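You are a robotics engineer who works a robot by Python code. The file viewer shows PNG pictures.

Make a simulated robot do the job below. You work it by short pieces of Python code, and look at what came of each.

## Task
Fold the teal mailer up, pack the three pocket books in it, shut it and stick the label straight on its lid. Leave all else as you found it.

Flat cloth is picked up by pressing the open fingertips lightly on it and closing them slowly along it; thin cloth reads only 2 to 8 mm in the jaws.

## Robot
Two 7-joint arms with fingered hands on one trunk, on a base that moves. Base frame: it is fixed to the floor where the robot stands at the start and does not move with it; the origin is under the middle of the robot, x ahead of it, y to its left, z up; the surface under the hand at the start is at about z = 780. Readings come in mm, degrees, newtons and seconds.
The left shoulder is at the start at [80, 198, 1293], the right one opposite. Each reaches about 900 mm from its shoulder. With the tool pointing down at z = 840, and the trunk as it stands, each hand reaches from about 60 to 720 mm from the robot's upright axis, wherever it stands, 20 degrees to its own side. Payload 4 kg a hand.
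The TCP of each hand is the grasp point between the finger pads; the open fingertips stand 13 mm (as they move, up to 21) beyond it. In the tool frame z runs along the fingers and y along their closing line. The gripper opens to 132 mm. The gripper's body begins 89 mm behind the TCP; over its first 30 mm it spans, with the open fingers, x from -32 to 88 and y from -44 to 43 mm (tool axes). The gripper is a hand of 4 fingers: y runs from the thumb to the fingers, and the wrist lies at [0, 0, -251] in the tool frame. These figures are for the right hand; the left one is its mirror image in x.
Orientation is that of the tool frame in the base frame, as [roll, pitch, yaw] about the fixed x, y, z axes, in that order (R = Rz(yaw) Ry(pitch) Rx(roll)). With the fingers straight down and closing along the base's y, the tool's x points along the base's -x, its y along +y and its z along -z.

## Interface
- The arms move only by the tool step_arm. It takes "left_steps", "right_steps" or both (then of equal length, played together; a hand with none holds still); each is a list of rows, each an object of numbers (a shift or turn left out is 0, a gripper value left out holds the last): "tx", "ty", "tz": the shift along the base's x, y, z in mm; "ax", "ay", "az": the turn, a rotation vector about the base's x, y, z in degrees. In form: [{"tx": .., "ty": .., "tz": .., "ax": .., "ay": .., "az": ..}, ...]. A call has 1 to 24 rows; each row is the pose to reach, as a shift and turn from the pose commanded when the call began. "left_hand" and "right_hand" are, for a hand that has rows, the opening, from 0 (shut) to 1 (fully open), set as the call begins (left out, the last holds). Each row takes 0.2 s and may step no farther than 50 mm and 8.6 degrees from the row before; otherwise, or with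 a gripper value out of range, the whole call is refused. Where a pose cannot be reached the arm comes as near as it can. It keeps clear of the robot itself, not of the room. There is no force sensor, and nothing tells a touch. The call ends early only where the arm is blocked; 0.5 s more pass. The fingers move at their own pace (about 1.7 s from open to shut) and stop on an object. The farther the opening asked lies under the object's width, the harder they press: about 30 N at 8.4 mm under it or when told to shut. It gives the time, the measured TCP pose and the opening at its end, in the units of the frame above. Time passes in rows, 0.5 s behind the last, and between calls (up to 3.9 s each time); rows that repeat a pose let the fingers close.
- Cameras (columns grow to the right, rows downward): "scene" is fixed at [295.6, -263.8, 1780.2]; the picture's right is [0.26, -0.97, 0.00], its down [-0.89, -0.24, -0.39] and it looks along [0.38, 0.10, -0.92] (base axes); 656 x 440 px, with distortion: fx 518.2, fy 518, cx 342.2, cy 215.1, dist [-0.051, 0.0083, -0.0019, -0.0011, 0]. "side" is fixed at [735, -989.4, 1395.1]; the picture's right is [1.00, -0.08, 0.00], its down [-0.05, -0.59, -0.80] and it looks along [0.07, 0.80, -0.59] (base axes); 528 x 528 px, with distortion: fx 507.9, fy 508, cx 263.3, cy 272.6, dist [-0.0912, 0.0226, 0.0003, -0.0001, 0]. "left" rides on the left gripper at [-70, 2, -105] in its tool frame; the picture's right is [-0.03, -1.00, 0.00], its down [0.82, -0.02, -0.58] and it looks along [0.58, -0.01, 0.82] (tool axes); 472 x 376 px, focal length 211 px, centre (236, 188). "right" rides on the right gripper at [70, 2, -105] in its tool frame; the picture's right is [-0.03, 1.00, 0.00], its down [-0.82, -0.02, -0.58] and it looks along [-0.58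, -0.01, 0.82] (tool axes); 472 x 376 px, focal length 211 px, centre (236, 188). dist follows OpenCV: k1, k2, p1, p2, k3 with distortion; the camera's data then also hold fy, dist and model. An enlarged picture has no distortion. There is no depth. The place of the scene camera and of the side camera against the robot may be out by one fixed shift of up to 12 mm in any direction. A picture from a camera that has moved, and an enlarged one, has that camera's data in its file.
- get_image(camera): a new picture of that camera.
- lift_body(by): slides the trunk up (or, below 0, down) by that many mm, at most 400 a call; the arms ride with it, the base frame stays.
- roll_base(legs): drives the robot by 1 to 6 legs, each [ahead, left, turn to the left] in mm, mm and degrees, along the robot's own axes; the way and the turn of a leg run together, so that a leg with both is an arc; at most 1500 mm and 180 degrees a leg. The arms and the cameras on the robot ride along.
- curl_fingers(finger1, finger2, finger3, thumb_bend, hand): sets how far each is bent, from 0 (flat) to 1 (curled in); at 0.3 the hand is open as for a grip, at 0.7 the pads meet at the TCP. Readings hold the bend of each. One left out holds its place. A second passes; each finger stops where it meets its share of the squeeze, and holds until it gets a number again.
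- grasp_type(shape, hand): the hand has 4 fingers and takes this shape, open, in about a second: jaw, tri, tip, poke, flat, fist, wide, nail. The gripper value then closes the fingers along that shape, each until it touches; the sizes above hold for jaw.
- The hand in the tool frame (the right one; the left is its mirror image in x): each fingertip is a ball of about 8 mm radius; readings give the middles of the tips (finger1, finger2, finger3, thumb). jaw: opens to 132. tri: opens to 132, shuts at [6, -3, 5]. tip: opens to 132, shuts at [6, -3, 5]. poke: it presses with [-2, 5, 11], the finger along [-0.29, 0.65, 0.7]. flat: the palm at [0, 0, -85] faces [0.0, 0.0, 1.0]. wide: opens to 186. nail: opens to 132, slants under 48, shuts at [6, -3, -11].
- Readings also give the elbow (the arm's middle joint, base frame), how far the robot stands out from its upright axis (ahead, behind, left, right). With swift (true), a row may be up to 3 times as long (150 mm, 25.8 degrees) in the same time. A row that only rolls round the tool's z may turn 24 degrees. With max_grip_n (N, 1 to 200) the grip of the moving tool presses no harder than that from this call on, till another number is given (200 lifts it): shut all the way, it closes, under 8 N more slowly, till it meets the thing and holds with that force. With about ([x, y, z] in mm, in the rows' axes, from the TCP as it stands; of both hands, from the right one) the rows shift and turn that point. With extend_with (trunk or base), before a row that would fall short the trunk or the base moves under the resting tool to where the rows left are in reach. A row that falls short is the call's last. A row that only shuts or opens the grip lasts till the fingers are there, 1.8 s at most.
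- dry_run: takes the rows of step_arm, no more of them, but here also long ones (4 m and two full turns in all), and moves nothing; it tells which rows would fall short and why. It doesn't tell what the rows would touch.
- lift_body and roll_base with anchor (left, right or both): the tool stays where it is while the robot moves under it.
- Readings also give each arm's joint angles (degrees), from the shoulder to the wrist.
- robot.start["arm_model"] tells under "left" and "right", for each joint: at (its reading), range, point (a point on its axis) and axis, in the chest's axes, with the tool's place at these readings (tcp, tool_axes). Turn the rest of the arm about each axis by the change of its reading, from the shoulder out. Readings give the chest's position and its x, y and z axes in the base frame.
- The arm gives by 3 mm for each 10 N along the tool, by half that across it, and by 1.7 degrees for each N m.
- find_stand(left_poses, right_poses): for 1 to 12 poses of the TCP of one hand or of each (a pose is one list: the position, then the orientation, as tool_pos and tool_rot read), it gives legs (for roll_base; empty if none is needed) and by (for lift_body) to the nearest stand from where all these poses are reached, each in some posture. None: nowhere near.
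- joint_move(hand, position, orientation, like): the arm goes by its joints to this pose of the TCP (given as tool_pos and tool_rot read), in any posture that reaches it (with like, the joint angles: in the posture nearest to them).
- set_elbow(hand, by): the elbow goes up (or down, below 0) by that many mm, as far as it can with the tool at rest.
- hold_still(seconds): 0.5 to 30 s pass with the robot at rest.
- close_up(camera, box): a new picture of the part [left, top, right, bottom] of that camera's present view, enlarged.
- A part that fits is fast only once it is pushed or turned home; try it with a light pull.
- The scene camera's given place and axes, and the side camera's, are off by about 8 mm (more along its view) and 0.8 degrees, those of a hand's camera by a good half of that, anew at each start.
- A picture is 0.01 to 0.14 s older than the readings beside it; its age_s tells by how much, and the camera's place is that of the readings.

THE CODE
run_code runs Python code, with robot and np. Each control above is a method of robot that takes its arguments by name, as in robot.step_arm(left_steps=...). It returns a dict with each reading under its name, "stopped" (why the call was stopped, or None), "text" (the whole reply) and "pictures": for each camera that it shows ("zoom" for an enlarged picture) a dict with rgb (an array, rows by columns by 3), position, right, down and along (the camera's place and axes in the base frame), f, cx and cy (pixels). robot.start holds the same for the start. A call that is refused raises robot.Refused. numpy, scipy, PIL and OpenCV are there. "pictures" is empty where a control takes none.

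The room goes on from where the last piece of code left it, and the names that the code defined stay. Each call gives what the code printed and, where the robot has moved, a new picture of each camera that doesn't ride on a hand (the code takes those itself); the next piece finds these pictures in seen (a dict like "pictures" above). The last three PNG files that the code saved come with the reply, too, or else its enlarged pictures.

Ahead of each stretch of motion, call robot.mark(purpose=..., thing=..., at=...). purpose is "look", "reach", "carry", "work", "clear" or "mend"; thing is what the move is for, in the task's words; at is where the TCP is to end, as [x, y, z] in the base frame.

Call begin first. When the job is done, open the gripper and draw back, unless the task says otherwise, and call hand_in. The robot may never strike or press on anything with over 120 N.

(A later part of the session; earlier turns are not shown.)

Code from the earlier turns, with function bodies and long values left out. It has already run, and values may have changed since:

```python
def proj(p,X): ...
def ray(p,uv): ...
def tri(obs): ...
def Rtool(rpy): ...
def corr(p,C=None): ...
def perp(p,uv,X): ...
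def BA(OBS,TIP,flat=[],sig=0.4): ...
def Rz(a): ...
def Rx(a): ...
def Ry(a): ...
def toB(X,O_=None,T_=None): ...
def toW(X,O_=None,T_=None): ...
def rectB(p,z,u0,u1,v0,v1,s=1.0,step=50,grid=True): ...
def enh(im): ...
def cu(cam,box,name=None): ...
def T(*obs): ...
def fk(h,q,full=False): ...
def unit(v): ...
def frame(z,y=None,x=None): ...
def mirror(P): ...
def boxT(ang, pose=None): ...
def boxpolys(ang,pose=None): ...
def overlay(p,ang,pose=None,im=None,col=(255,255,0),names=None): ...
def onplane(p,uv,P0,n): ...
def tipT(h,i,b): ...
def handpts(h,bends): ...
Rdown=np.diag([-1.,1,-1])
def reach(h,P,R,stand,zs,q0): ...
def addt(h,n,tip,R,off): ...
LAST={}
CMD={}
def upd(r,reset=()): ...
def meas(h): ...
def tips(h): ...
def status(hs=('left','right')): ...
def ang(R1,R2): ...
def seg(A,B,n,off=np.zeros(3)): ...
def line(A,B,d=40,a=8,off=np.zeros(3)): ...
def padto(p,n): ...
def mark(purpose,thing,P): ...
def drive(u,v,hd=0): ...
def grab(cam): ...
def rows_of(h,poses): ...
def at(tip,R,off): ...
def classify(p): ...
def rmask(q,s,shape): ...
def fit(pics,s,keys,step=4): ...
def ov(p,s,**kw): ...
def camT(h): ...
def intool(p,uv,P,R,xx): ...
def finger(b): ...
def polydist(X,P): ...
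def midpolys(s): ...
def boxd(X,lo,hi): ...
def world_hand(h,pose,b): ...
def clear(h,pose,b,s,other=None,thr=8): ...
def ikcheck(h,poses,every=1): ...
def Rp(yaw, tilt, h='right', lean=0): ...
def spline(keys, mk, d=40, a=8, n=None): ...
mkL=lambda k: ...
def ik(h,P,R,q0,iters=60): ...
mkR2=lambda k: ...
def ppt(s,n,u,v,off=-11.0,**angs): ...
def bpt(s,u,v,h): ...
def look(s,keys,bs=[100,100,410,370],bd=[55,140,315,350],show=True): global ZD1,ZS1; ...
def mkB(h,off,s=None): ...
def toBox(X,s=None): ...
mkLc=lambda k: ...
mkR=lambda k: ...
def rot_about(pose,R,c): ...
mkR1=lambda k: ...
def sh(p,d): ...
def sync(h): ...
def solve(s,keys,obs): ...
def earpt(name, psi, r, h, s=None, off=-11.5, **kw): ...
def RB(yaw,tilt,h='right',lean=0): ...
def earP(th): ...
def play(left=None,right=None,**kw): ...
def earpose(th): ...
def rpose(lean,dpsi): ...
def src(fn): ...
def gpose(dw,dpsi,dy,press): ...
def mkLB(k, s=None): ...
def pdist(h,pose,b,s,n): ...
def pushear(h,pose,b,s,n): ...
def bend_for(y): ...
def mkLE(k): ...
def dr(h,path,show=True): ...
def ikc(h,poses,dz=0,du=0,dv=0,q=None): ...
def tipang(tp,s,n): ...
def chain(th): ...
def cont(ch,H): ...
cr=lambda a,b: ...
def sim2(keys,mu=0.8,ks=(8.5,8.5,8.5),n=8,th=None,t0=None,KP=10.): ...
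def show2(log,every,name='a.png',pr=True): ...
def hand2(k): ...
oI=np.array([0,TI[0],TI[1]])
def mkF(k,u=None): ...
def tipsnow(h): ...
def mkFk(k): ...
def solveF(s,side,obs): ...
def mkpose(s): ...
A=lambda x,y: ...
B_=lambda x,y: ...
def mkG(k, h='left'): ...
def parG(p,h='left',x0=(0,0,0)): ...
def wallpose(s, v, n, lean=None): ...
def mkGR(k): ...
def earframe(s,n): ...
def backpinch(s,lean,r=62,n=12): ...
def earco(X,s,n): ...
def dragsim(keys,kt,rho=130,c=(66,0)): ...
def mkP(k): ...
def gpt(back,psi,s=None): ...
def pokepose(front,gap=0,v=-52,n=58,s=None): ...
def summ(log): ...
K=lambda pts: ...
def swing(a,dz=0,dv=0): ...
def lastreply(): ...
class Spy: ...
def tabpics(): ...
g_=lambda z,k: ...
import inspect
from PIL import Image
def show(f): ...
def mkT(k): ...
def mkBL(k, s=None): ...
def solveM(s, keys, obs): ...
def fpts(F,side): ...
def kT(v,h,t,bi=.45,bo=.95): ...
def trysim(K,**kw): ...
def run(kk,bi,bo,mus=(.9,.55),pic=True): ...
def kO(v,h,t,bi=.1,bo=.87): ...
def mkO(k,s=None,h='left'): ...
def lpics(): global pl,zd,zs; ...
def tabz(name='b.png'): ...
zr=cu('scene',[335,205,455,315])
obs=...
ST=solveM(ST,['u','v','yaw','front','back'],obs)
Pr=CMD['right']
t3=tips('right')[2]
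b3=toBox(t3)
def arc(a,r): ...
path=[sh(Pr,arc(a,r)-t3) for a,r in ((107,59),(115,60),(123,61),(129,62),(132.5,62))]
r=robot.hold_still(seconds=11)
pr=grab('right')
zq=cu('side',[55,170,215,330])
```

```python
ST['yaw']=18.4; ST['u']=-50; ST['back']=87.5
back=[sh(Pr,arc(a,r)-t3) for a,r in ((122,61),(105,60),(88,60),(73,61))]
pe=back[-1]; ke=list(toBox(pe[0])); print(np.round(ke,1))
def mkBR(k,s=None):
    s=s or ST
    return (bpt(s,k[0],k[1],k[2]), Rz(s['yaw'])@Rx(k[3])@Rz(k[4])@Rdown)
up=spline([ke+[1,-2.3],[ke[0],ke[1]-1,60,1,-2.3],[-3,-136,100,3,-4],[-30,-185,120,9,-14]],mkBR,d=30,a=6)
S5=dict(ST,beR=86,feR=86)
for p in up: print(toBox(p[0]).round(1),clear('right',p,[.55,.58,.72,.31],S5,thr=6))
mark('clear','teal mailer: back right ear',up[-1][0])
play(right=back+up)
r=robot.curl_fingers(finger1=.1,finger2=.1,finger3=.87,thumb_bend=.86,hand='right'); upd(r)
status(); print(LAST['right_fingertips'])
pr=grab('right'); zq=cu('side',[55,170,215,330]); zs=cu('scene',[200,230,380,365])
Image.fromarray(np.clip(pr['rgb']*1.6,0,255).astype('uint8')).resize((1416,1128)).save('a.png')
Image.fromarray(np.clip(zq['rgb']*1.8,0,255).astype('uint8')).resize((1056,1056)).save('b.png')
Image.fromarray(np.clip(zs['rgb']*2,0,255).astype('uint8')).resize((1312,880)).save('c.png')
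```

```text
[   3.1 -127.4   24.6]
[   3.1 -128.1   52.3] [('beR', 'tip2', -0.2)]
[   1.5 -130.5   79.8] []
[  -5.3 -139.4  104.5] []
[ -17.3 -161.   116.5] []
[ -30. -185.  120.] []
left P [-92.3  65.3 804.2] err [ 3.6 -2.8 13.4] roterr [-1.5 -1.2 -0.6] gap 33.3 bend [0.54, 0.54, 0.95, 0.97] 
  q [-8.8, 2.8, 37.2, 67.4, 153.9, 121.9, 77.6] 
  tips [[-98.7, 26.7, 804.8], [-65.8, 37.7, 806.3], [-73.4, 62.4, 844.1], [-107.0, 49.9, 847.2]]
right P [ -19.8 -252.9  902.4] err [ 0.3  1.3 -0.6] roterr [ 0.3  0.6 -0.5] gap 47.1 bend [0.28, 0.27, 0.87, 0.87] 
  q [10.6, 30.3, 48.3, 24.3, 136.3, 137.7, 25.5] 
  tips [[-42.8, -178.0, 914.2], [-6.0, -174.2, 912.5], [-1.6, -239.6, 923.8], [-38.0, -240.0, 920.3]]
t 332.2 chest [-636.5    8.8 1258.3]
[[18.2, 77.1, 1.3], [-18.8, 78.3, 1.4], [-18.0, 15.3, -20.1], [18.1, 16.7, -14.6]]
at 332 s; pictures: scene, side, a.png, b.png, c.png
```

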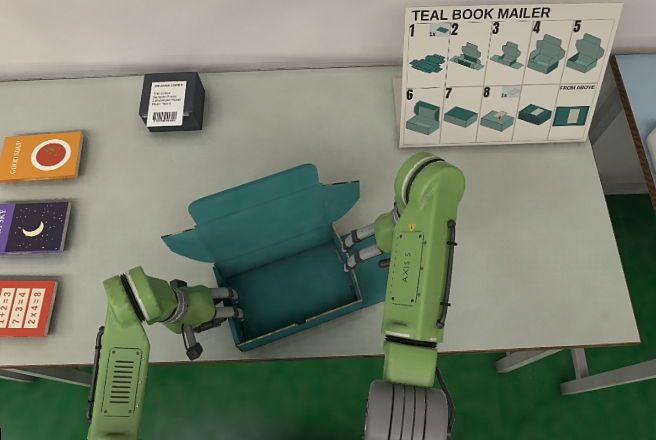

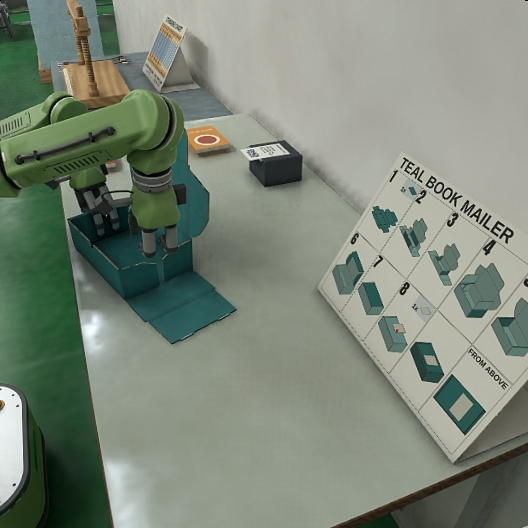

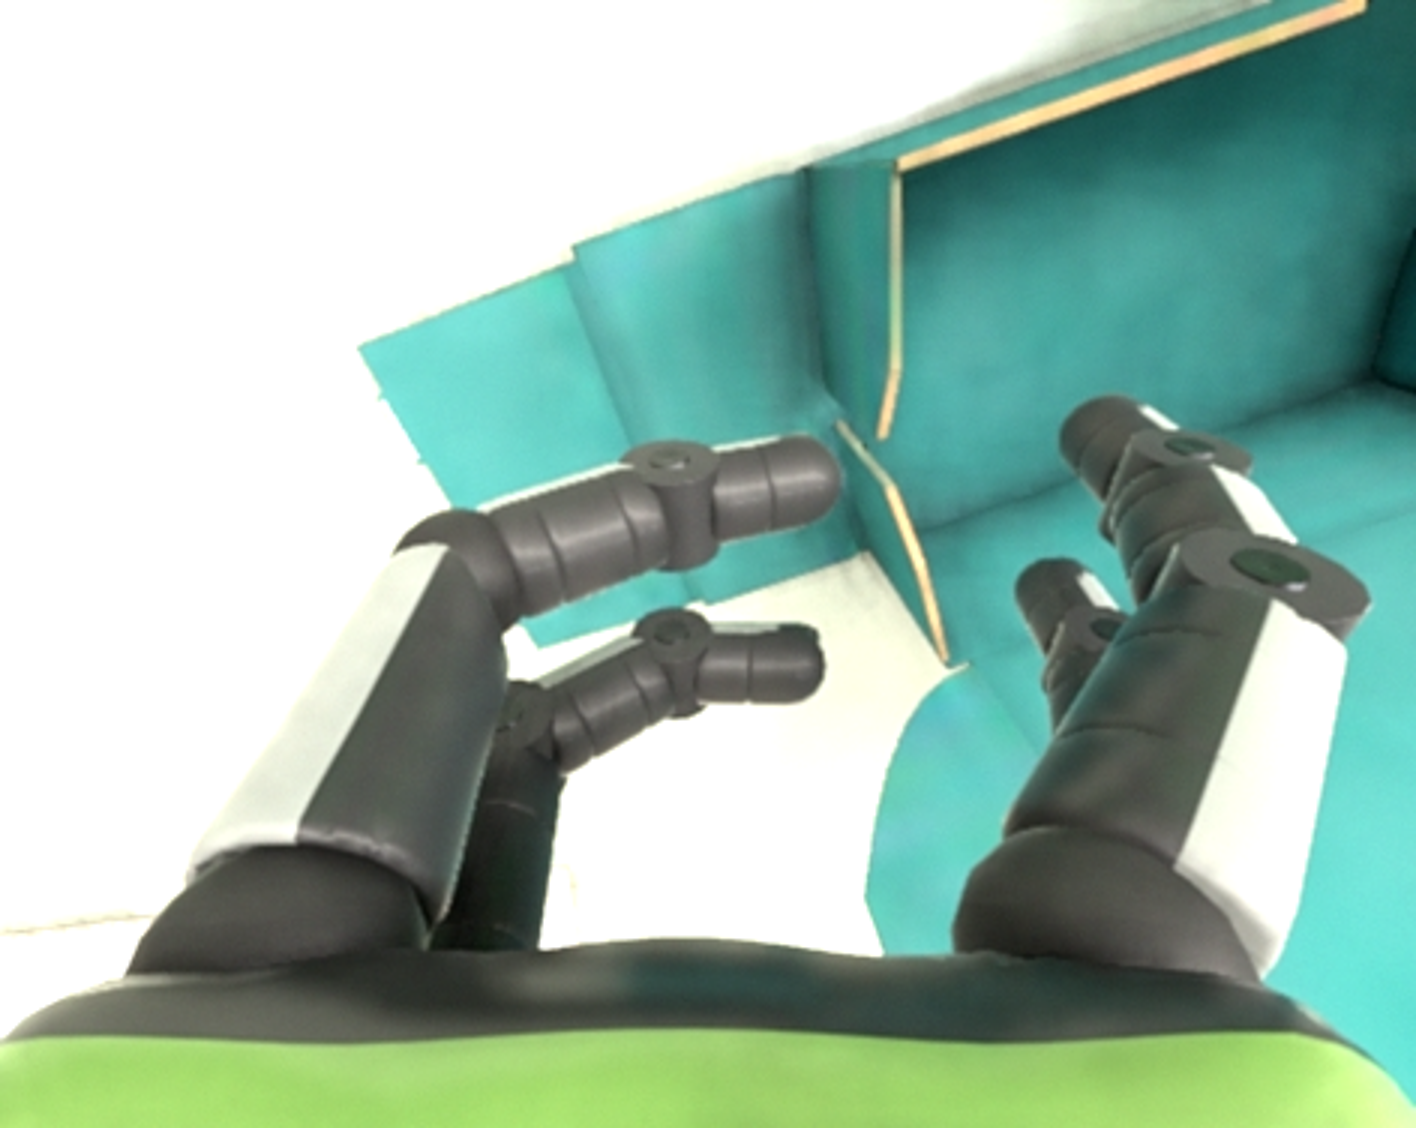

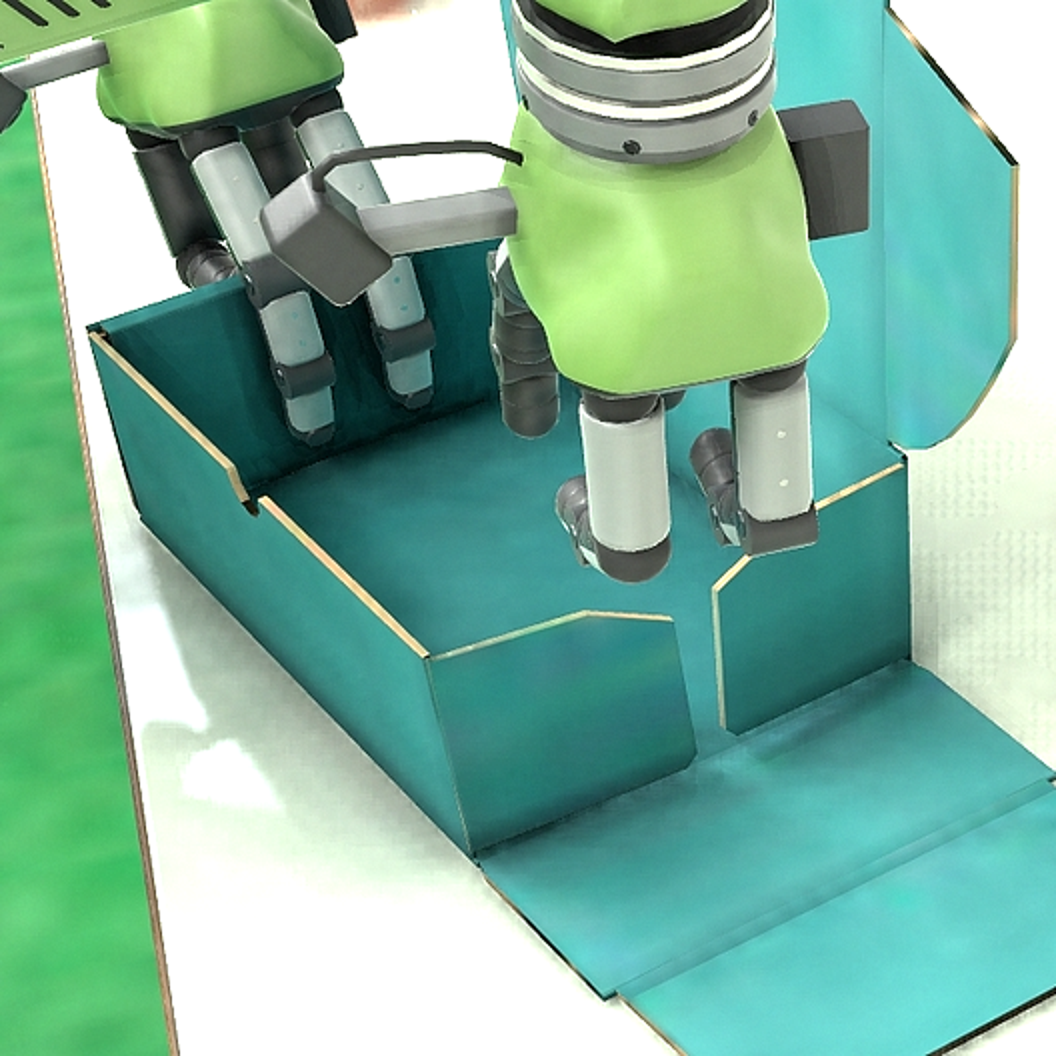

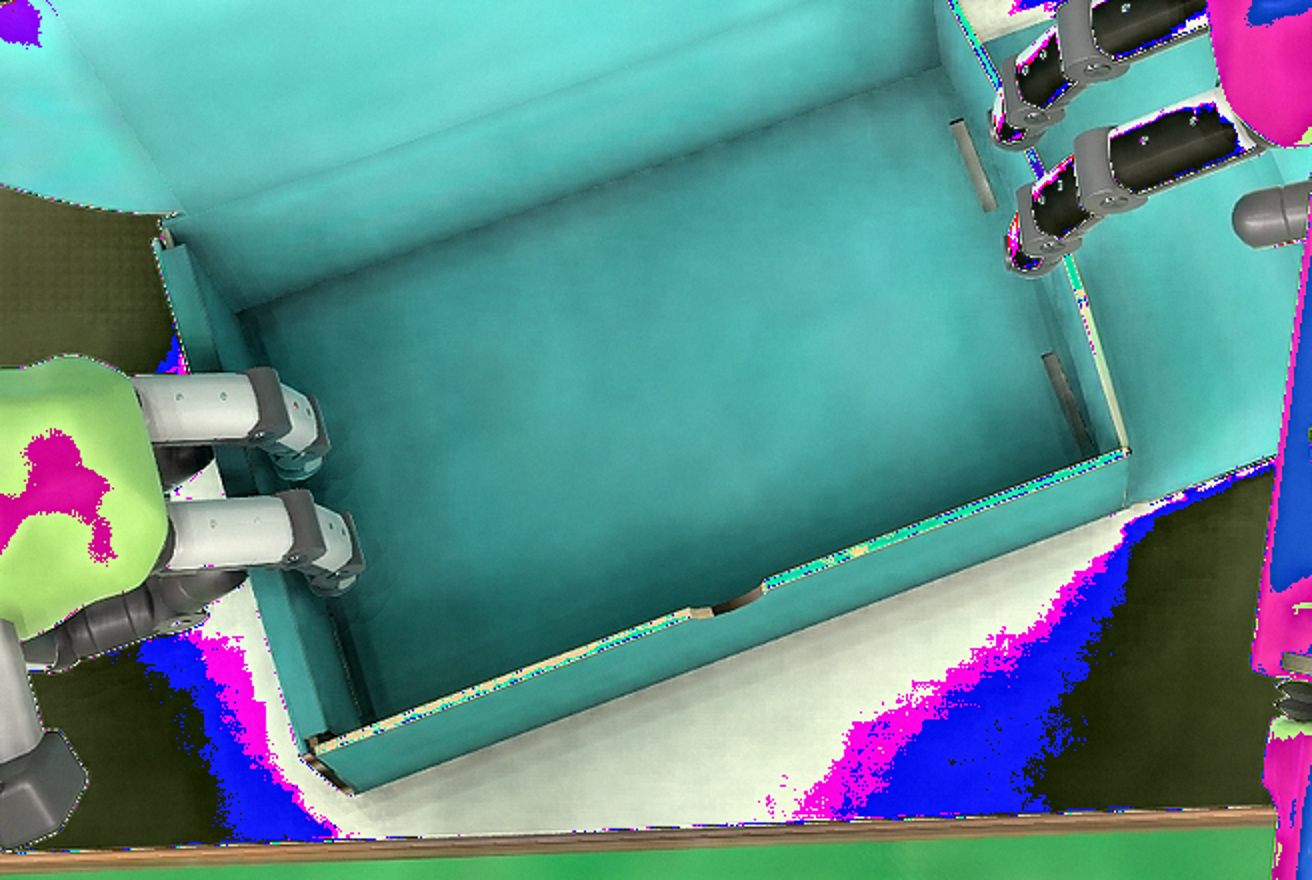

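```python
obs=[(zq,B_(428,657),'front',-152,-118.6,0),(zq,B_(905,461),'back',151,-118.6,0),(zq,B_(671,619),'feR',-134.3,-190.5,0),(zq,B_(584,612),'feR',-147,-165.3,0),(zq,B_(715,588),'beR',134.3,-190.5,0),
(zq,B_(609,992),'outR',-78.4,-197.4,1.5),(zs,B_(1127,452),'front',-152,-118.6,0),(zs,B_(318,749),'front',-152,118.6,0),(zs,B_(166,221),'back',152.5,118.6,0),
(pr,(899/3,166/3),'front',-152,-118.6,0),(pr,(883/3,437/3),'feR',-134.3,-190.5,0),(pr,(897/3,368/3),'feR',-147,-165.3,0),(pr,(839/3,424/3),'beR',134.3,-190.5,0),(pr,(891/3,486/3),'beR',147,-165.3,0),(pr,(944/3,659/3),'beR',150,-118.6,0),(pr,(358/3,347/3),'inR',-71.2,-276.7,1.5),(pr,(537/3,649/3),'inR',71.2,-276.7,1.5)]
ST=solveM(dict(ST,beR=82,feR=87),['u','v','yaw','front','back','feR','beR'],obs)
```

```text
{'u': -43.3, 'v': -68.0, 'yaw': 17.6, 'front': 87.7, 'back': 92.3, 'feR': 85.2, 'beR': 85.5} res [ 0.2  2.  -4.4  6.6  0.1  0.3  0.3  1.9 -2.1 15.4 -0.7  0.7  2.   1.5 -3.4 -1.7  2.4  3.3  1.1 -0.4  0.8  0.6  0.9 -0.4 15.  14.4  7.6 20.4 -1.5 -1.8  0.4
  0.1 -0.2  1.1]
at 332 s; pictures: none, as the robot has not moved
```

```python
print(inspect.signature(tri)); show(tri); show(ray)
def tri2(obs):
    from scipy.optimize import least_squares
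    r=least_squares(lambda X: np.concatenate([proj(corr(p),toW(X))-np.array(uv) for p,uv in obs]),np.array([0,-150,830.]))
    return r.x, r.fun.round(1)
ST.update(u=-49.5,v=-69,yaw=18.4,back=87.5)
for nm,o in (('beR end',[(zq,B_(715,588)),(pr,(839/3,424/3))]),('beR corner',[(zq,B_(750,556)),(pr,(891/3,486/3))]),('beR hinge',[(zq,B_(905,461)),(pr,(944/3,659/3))]),('feR end',[(zq,B_(671,619)),(pr,(883/3,437/3))]),('feR corner',[(zq,B_(584,612)),(pr,(897/3,368/3))]),('feR hinge',[(zq,B_(428,657)),(pr,(899/3,166/3))])):
    X,res=tri2(o); print(nm,toBox(X).round(1),res)
z=cu('right',[250,40,350,235]); Image.fromarray(np.clip(z['rgb']*1.3,0,255).astype('uint8')).resize((1416,1128)).save('a.png')
z=cu('side',[140,230,200,290]); Image.fromarray(np.clip(z['rgb']*1.8,0,255).astype('uint8')).resize((1056,1056)).save('b.png')
z=cu('scene',[315,235,385,310]); Image.fromarray(np.clip(z['rgb']*1.8,0,255).astype('uint8')).resize((1312,880)).save('c.png')
```

```text
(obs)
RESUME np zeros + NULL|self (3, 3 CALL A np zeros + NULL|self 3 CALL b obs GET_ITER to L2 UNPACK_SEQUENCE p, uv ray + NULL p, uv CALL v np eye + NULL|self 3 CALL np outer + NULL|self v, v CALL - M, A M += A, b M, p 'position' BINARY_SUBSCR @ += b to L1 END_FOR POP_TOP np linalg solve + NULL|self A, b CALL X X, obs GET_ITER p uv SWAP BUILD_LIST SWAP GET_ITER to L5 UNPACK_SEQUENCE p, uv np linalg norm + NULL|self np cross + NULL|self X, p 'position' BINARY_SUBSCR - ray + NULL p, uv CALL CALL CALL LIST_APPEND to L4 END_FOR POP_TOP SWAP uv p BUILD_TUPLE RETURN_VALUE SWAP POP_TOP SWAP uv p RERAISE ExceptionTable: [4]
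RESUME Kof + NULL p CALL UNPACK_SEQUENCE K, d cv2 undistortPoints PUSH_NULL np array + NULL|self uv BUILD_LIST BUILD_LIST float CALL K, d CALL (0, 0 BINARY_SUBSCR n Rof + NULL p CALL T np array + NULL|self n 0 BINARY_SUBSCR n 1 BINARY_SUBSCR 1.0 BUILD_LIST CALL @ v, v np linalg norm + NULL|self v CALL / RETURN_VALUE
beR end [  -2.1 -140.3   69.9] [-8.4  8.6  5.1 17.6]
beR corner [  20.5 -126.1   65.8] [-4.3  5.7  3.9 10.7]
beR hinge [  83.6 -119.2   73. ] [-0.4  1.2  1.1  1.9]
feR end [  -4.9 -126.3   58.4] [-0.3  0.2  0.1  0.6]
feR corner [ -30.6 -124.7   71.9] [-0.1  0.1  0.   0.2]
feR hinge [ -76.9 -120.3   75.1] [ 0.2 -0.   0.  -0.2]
at 332 s; pictures: a.png, b.png, c.png
```

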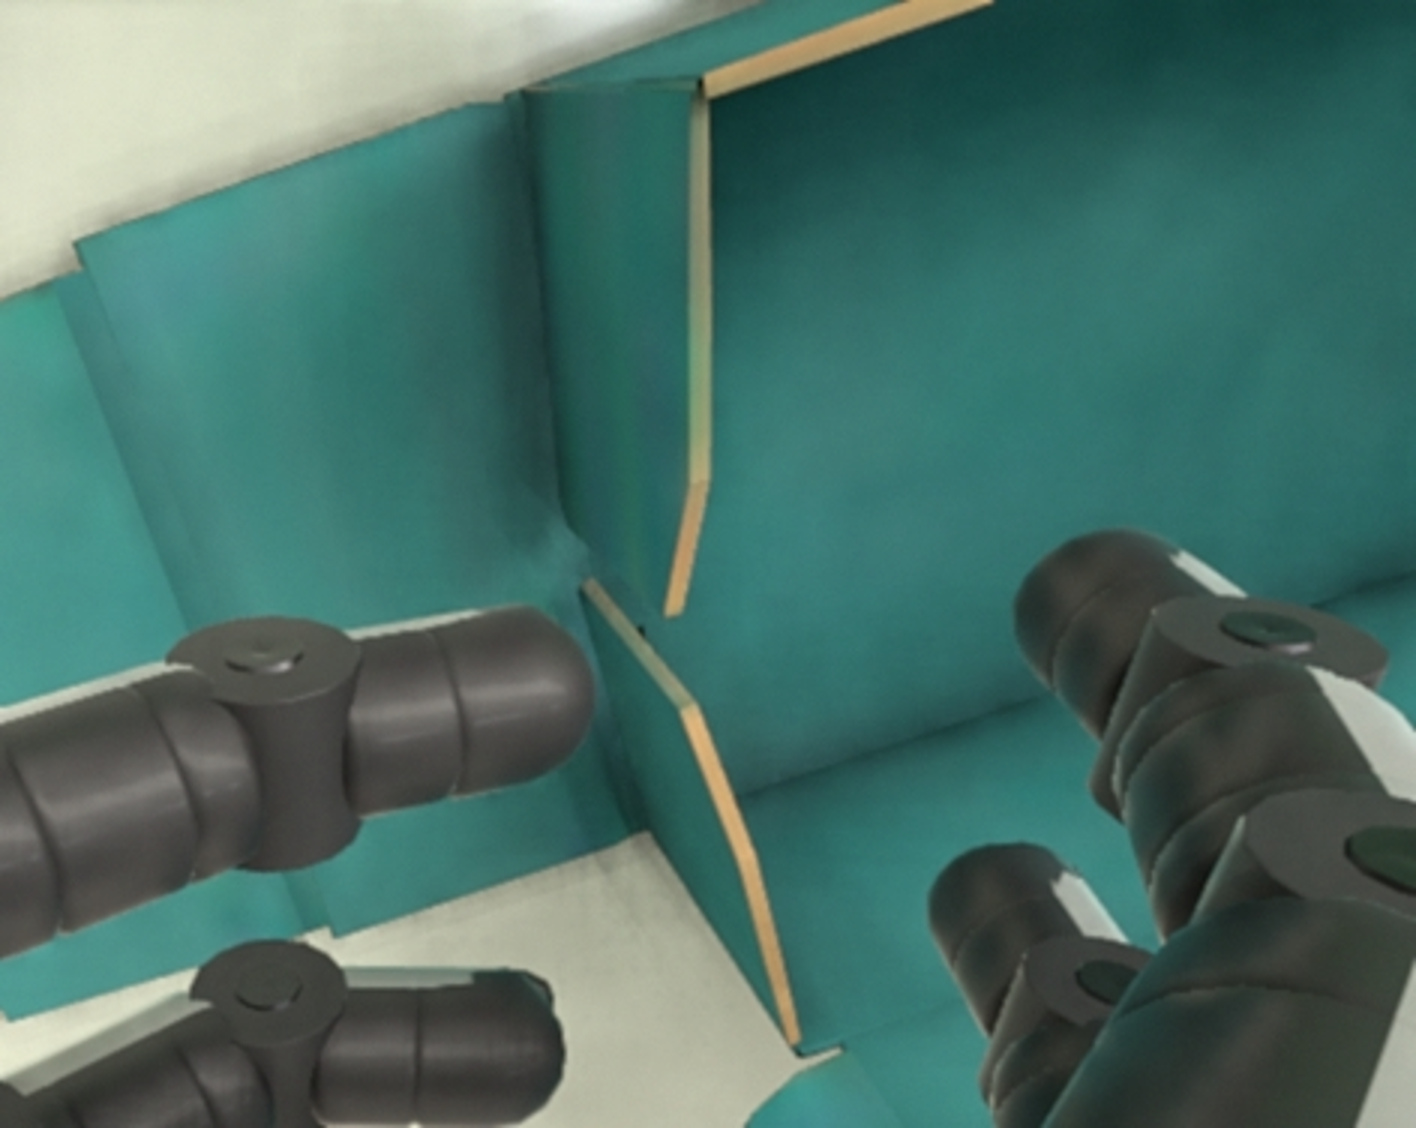

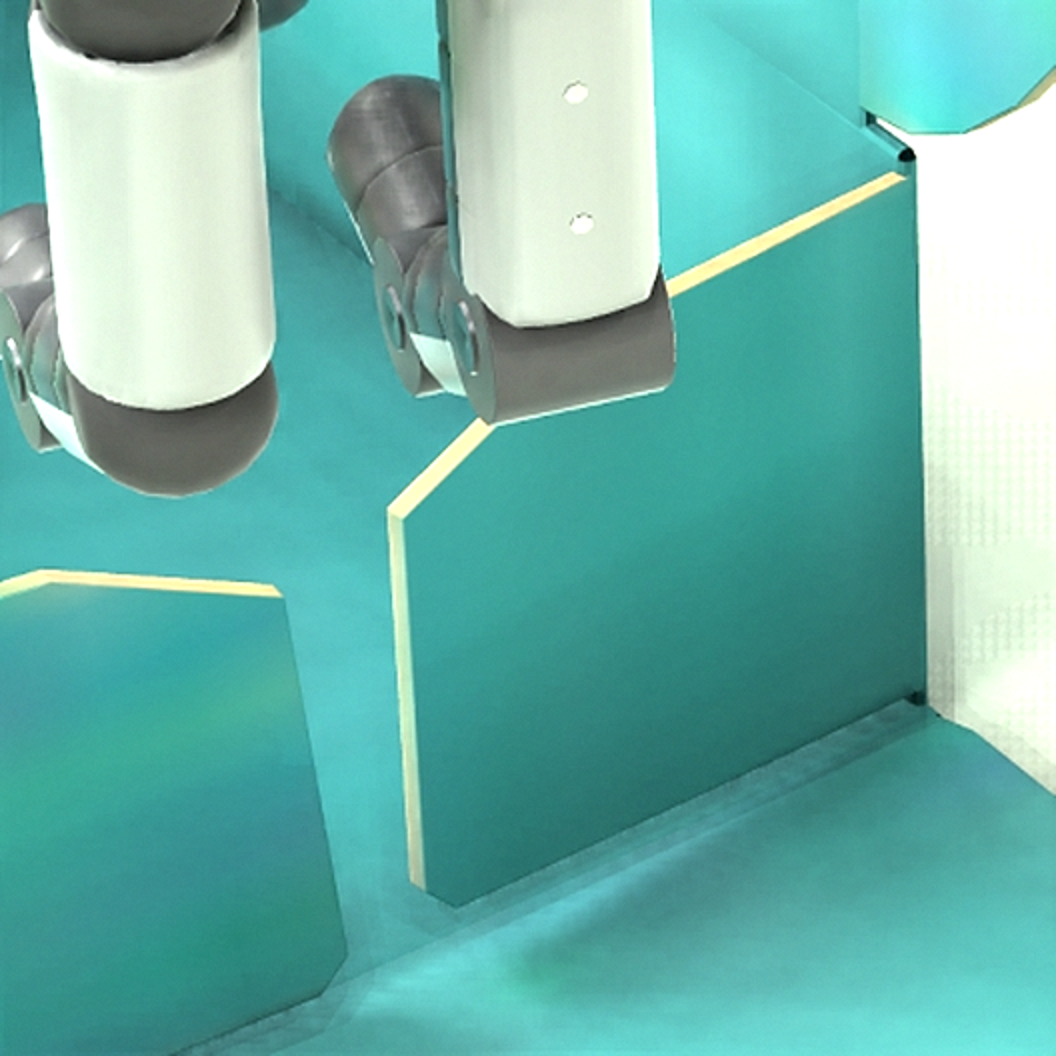

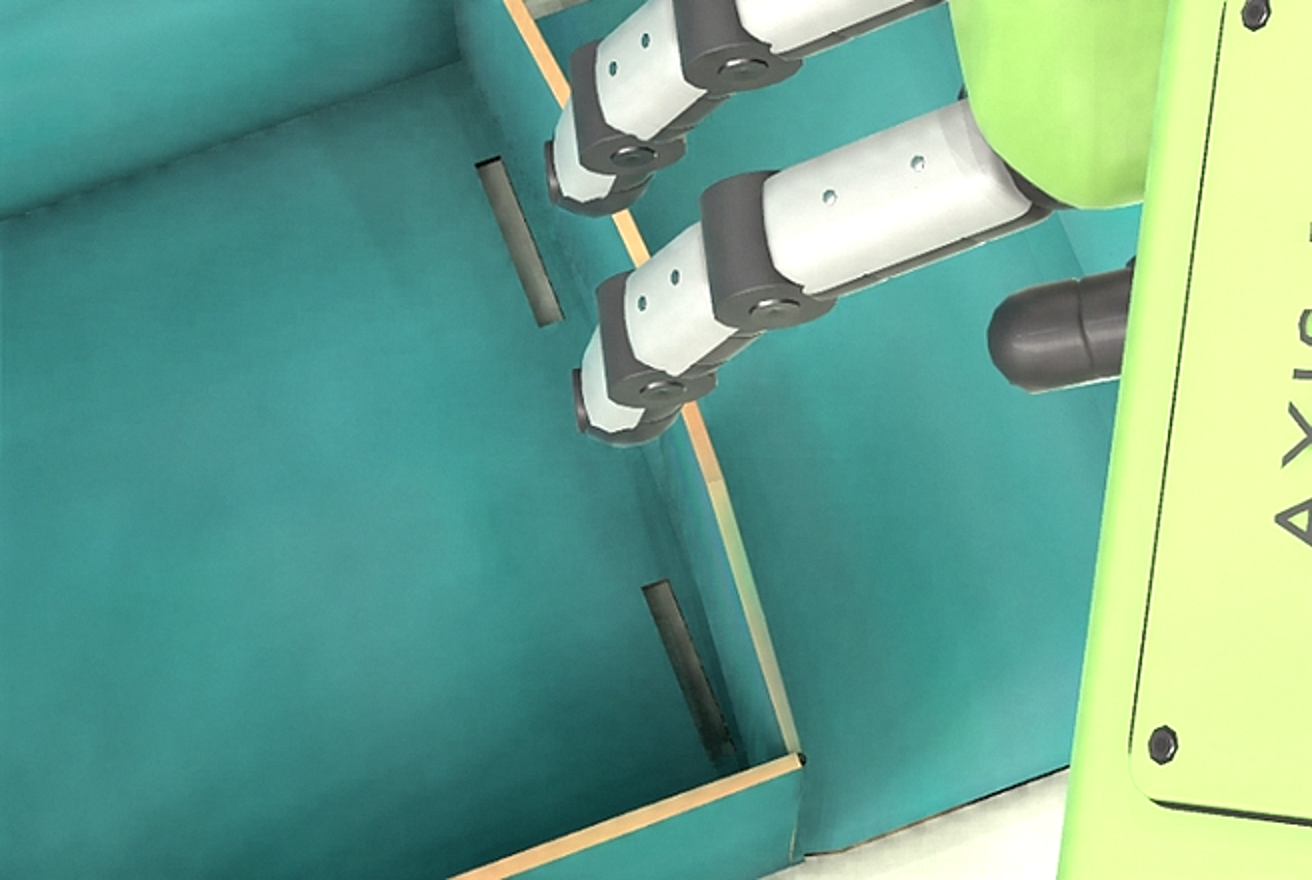

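```python
obs=[(zq,B_(428,657),'front',-152,-118.6,0),(zq,B_(905,461),'back',151,-118.6,0),(zq,B_(671,619),'feR',-134.3,-190.5,0),(zq,B_(584,612),'feR',-147,-165.3,0),(zq,B_(715,588),'beR',134.3,-190.5,0),
(zq,B_(609,992),'outR',-78.4,-197.4,1.5),(zs,B_(1127,452),'front',-152,-118.6,0),(zs,B_(318,749),'front',-152,118.6,0),(zs,B_(166,221),'back',152.5,118.6,0),
(pr,(899/3,166/3),'front',-152,-118.6,0),(pr,(883/3,437/3),'feR',-134.3,-190.5,0),(pr,(897/3,368/3),'feR',-147,-165.3,0),(pr,(891/3,486/3),'beR',134.3,-190.5,0),(pr,(944/3,659/3),'beR',150,-118.6,0),(pr,(358/3,347/3),'inR',-71.2,-276.7,1.5),(pr,(537/3,649/3),'inR',71.2,-276.7,1.5)]
ST=solveM(dict(ST,beR=88,feR=86),['u','v','yaw','front','back','feR','beR'],obs)
def moveWith(pose,s0,s1):
    Rd=Rz(s1['yaw']-s0['yaw']); c0=np.array([s0['u'],s0['v'],0]); c1=np.array([s1['u'],s1['v'],0])
    return (Rd@(pose[0]-c0)+c1, Rd@pose[1])
def lerpS(s0,s1,f):
    s=dict(s0); 
    for k in s1:
        if k in s0: s[k]=s0[k]+(s1[k]-s0[k])*f
    return s
def mkFR(k,s=None,u0=0):
    s=s or ST
    return at(bpt(s,u0,-k[0],k[1]),Rz(s['yaw'])@Rx(k[2])@Rdown,oI)
S2=dict(ST,u=-112,v=60,yaw=-20)
PL=sh(CMD['left'],[0,0,8.5])
n=11; fs=[(1-np.cos(np.pi*i/n))/2 for i in range(1,n+1)]
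pathL=[PL]+[moveWith(PL,ST,lerpS(ST,S2,f)) for f in fs]
kR0=list(parG(CMD['right'],'right')); kR1=list(parG(mkFR((308,45,20),S2,-6),'right')); print(np.round(kR0,1),np.round(kR1,1))
pathR=spline([kR0,(-90,-285,895,-4,13,0),(-190,-310,850,-15,18,0),kR1],mkGR,n=n+1)
for i,(a,b) in enumerate(zip(pathL,pathR)):
    s=lerpS(ST,S2,([0]+fs)[i]); print(a[0].round(),b[0].round(),clear('right',b,[.1,.1,.87,.86],s,thr=15))
rec=[(305,5,20),(296,-25,20),(275,-34,20),(263,-26,20),(260,0,20),(252,30,20),(236,58,20),(243,84,20),(228,94,20),(184,122,20),(140,128,20),(106,121,20),(86,106,20),(74,92,20),(65,76,19),(56.5,58,16)]
ikc('right',pathR[::2]+[mkFR(k,S2,-6) for k in rec]); ikc('left',pathL[::3]+[pathL[-1]])
play(left=pathL,right=pathR,dry=True); dr('right',[pathR[-1]]+[mkFR(k,S2,-6) for k in rec])
```

```text
{'u': -45.6, 'v': -68.0, 'yaw': 18.2, 'front': 88.9, 'back': 87.2, 'feR': 85.6, 'beR': 86.5} res [ 1.2  1.7  1.8  2.6 -0.1  1.2  0.8  2.3  0.8  2.9 -0.8  0.9  1.9  0.5 -2.2  1.6 -1.5 -0.7  1.   0.6  1.4 -0.1  1.3 -0.3  2.6 -0.6  0.2  1.2  0.8  0.7  1.
  1.2]
[ -20.1 -254.2  903.     4.2    8.7    2.2] [-252.2 -307.7  789.4  -20.    20.    -0. ]
[-96.  68. 799.] [ -41. -265.  902.] []
[-95.  71. 799.] [ -62. -274.  900.] []
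[-94.  81. 799.] [ -83. -283.  896.] []
[-91.  95. 799.] [-105. -290.  892.] []
[-88. 113. 799.] [-125. -297.  885.] []
[-84. 132. 799.] [-146. -303.  875.] []
[-80. 150. 799.] [-166. -307.  865.] []
[-76. 167. 799.] [-186. -310.  853.] []
[-72. 180. 799.] [-204. -310.  840.] []
[-70. 190. 799.] [-222. -310.  824.] []
[-68. 196. 799.] [-238. -309.  807.] []
[-67. 198. 799.] [-252. -308.  789.] []
  [ -41. -265.  902.] [ 13.  21.  58.  26. 136. 139.  25.] 0.0 0.0 elbow [-330. -240. 1106.]
  [ -83. -283.  896.] [ 18.   7.  71.  29. 139. 140.  26.] 0.0 0.0 elbow [-375. -246. 1091.]
  [-125. -297.  885.] [ 22.  -5.  77.  36. 139. 143.  25.] 0.0 0.0 elbow [-414. -247. 1071.]
  [-166. -307.  865.] [ 27. -16.  77.  46. 140. 144.  24.] 0.0 0.0 elbow [-451. -242. 1047.]
  [-204. -310.  840.] [ 31. -24.  74.  57. 143. 143.  25.] 0.0 0.0 elbow [-486. -231. 1025.]
  [-238. -309.  807.] [ 34. -29.  66.  68. 145. 141.  26.] 0.0 0.0 elbow [-516. -217.  999.]
  [-251. -305.  749.] [ 35. -15.  30.  90. 146. 140.  26.] 0.0 0.0 elbow [-528. -209.  943.]
  [-248. -296.  719.] [ 34.  -2.   2. 103. 149. 136.  30.] 0.0 0.0 elbow [-531. -206.  923.]
  [-241. -277.  710.] [ 30.  -2.   0. 103. 152. 131.  36.] 0.0 0.0 elbow [-534. -202.  922.]
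  [-237. -265.  718.] [ 28.  -2.   1. 104. 152. 133.  38.] 0.0 0.0 elbow [-535. -201.  922.]
  [-236. -263.  744.] [ 28.  -5.   7. 105. 147. 140.  35.] 0.0 0.0 elbow [-532. -202.  925.]
  [-233. -255.  774.] [ 27. -19.  36.  91. 147. 141.  36.] 0.0 0.0 elbow [-532. -201.  950.]
  [-228. -240.  802.] [ 24. -27.  52.  84. 146. 141.  39.] 0.0 0.0 elbow [-531. -200.  971.]
  [-230. -247.  828.] [ 25. -33.  66.  77. 146. 142.  37.] 0.0 0.0 elbow [-531. -201.  996.]
  [-225. -233.  838.] [ 22. -34.  68.  77. 145. 143.  39.] 0.0 0.0 elbow [-530. -200. 1000.]
  [-210. -191.  866.] [ 15. -35.  73.  76. 144. 144.  46.] 0.0 0.0 elbow [-523. -198. 1010.]
  [-195. -150.  872.] [  7. -31.  70.  77. 145. 143.  55.] 0.0 0.0 elbow [-512. -194. 1007.]
  [-183. -118.  865.] [  2. -26.  63.  80. 146. 141.  62.] 0.0 0.0 elbow [-501. -190.  996.]
  [-176.  -99.  850.] [ -1. -20.  52.  85. 146. 140.  65.] 0.0 0.0 elbow [-493. -187.  978.]
  [-172.  -88.  836.] [ -3. -13.  40.  91. 146. 140.  67.] 0.0 0.0 elbow [-488. -185.  962.]
  [-169.  -80.  822.] [ -5.  -8.  31.  95. 145. 139.  69.] 0.0 0.0 elbow [-484. -182.  951.]
  [-167.  -74.  808.] [ -8.  -7.  30.  92. 143. 137.  72.] 0.0 0.0 elbow [-479. -178.  952.]
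  [-96.  68. 799.] [ -9.  19.   4.  90. 146. 132.  74.] 0.0 0.0 elbow [-409.  182.  958.]
  [-91.  95. 799.] [ -6.  18.   7.  86. 146. 135.  62.] 0.0 0.0 elbow [-401.  191.  963.]
  [-80. 150. 799.] [  2.  18.  19.  70. 144. 138.  37.] 0.0 0.0 elbow [-377.  211.  986.]
  [-70. 190. 799.] [  6.  20.  28.  54. 144. 137.  19.] 0.0 0.0 elbow [-354.  226. 1014.]
  [-67. 198. 799.] [  6.  21.  29.  51. 143. 137.  15.] 0.0 0.0 elbow [-348.  229. 1020.]
in reach
23 every row is in reach
at 332 s; pictures: scene, side
```

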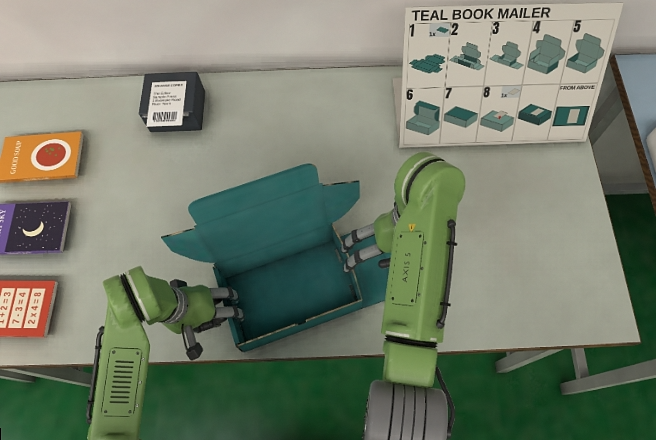

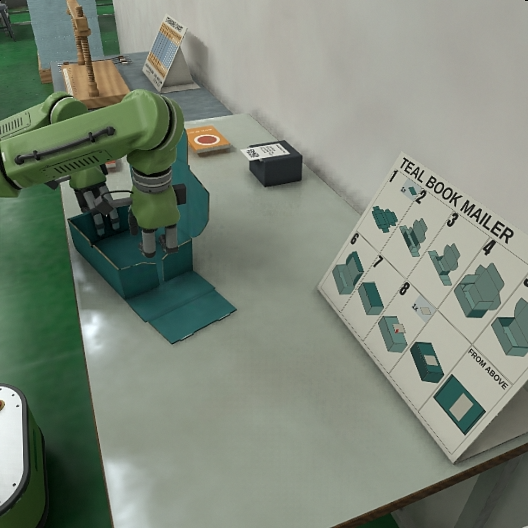

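```python
mark('carry','teal mailer: slide right flap over the table edge',pathL[-1][0])
play(left=pathL,right=pathR)
ST=dict(S2)
status(); print(LAST['right_fingertips'],[toBox(t).round(1) for t in tips('left')])
def br(z,g): return Image.fromarray(np.clip(z['rgb'].astype(float)*g,0,255).astype('uint8'))
pr=grab('right'); zq=cu('side',[20,120,220,320]); zs=cu('scene',[170,240,390,420])
br(pr,1.4).resize((1416,1128)).save('a.png'); br(zq,1.8).resize((1056,1056)).save('b.png'); br(zs,1.8).resize((1312,880)).save('c.png')
```

```text
left P [-63.5 195.4 805.3] err [ 3.9 -2.7  6. ] roterr [-0.7  0.1  0.3] gap 33.3 bend [0.53, 0.53, 0.95, 0.96] 
  q [6.4, 19.0, 35.9, 44.5, 145.3, 134.9, 16.9] 
  tips [[-93.3, 168.5, 805.2], [-58.0, 157.4, 805.0], [-51.2, 178.5, 844.8], [-84.3, 189.6, 847.5]]
right P [-251.8 -308.3  790.1] err [ 0.4 -0.7  0.7] roterr [ 0.5  0.2 -0.3] gap 62.5 bend [0.1, 0.11, 0.87, 0.91] 
  q [36.2, -33.3, 69.3, 65.3, 149.7, 135.3, 28.4] 
  tips [[-237.4, -220.2, 828.3], [-204.7, -233.8, 828.3], [-232.2, -307.8, 814.1], [-265.1, -293.2, 817.9]]
t 335.7 chest [-635.8    9.  1256.8]
[[17.4, 95.4, -5.1], [-18.0, 94.2, -5.9], [-18.0, 15.3, -20.1], [17.9, 18.6, -22.6]] [array([-19.6, 108.4,  22.2]), array([ 17.4, 110. ,  22. ]), array([ 16.6, 132.2,  61.8]), array([-18.3, 131.3,  64.5])]
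at 336 s; pictures: scene, side, a.png, b.png, c.png
```

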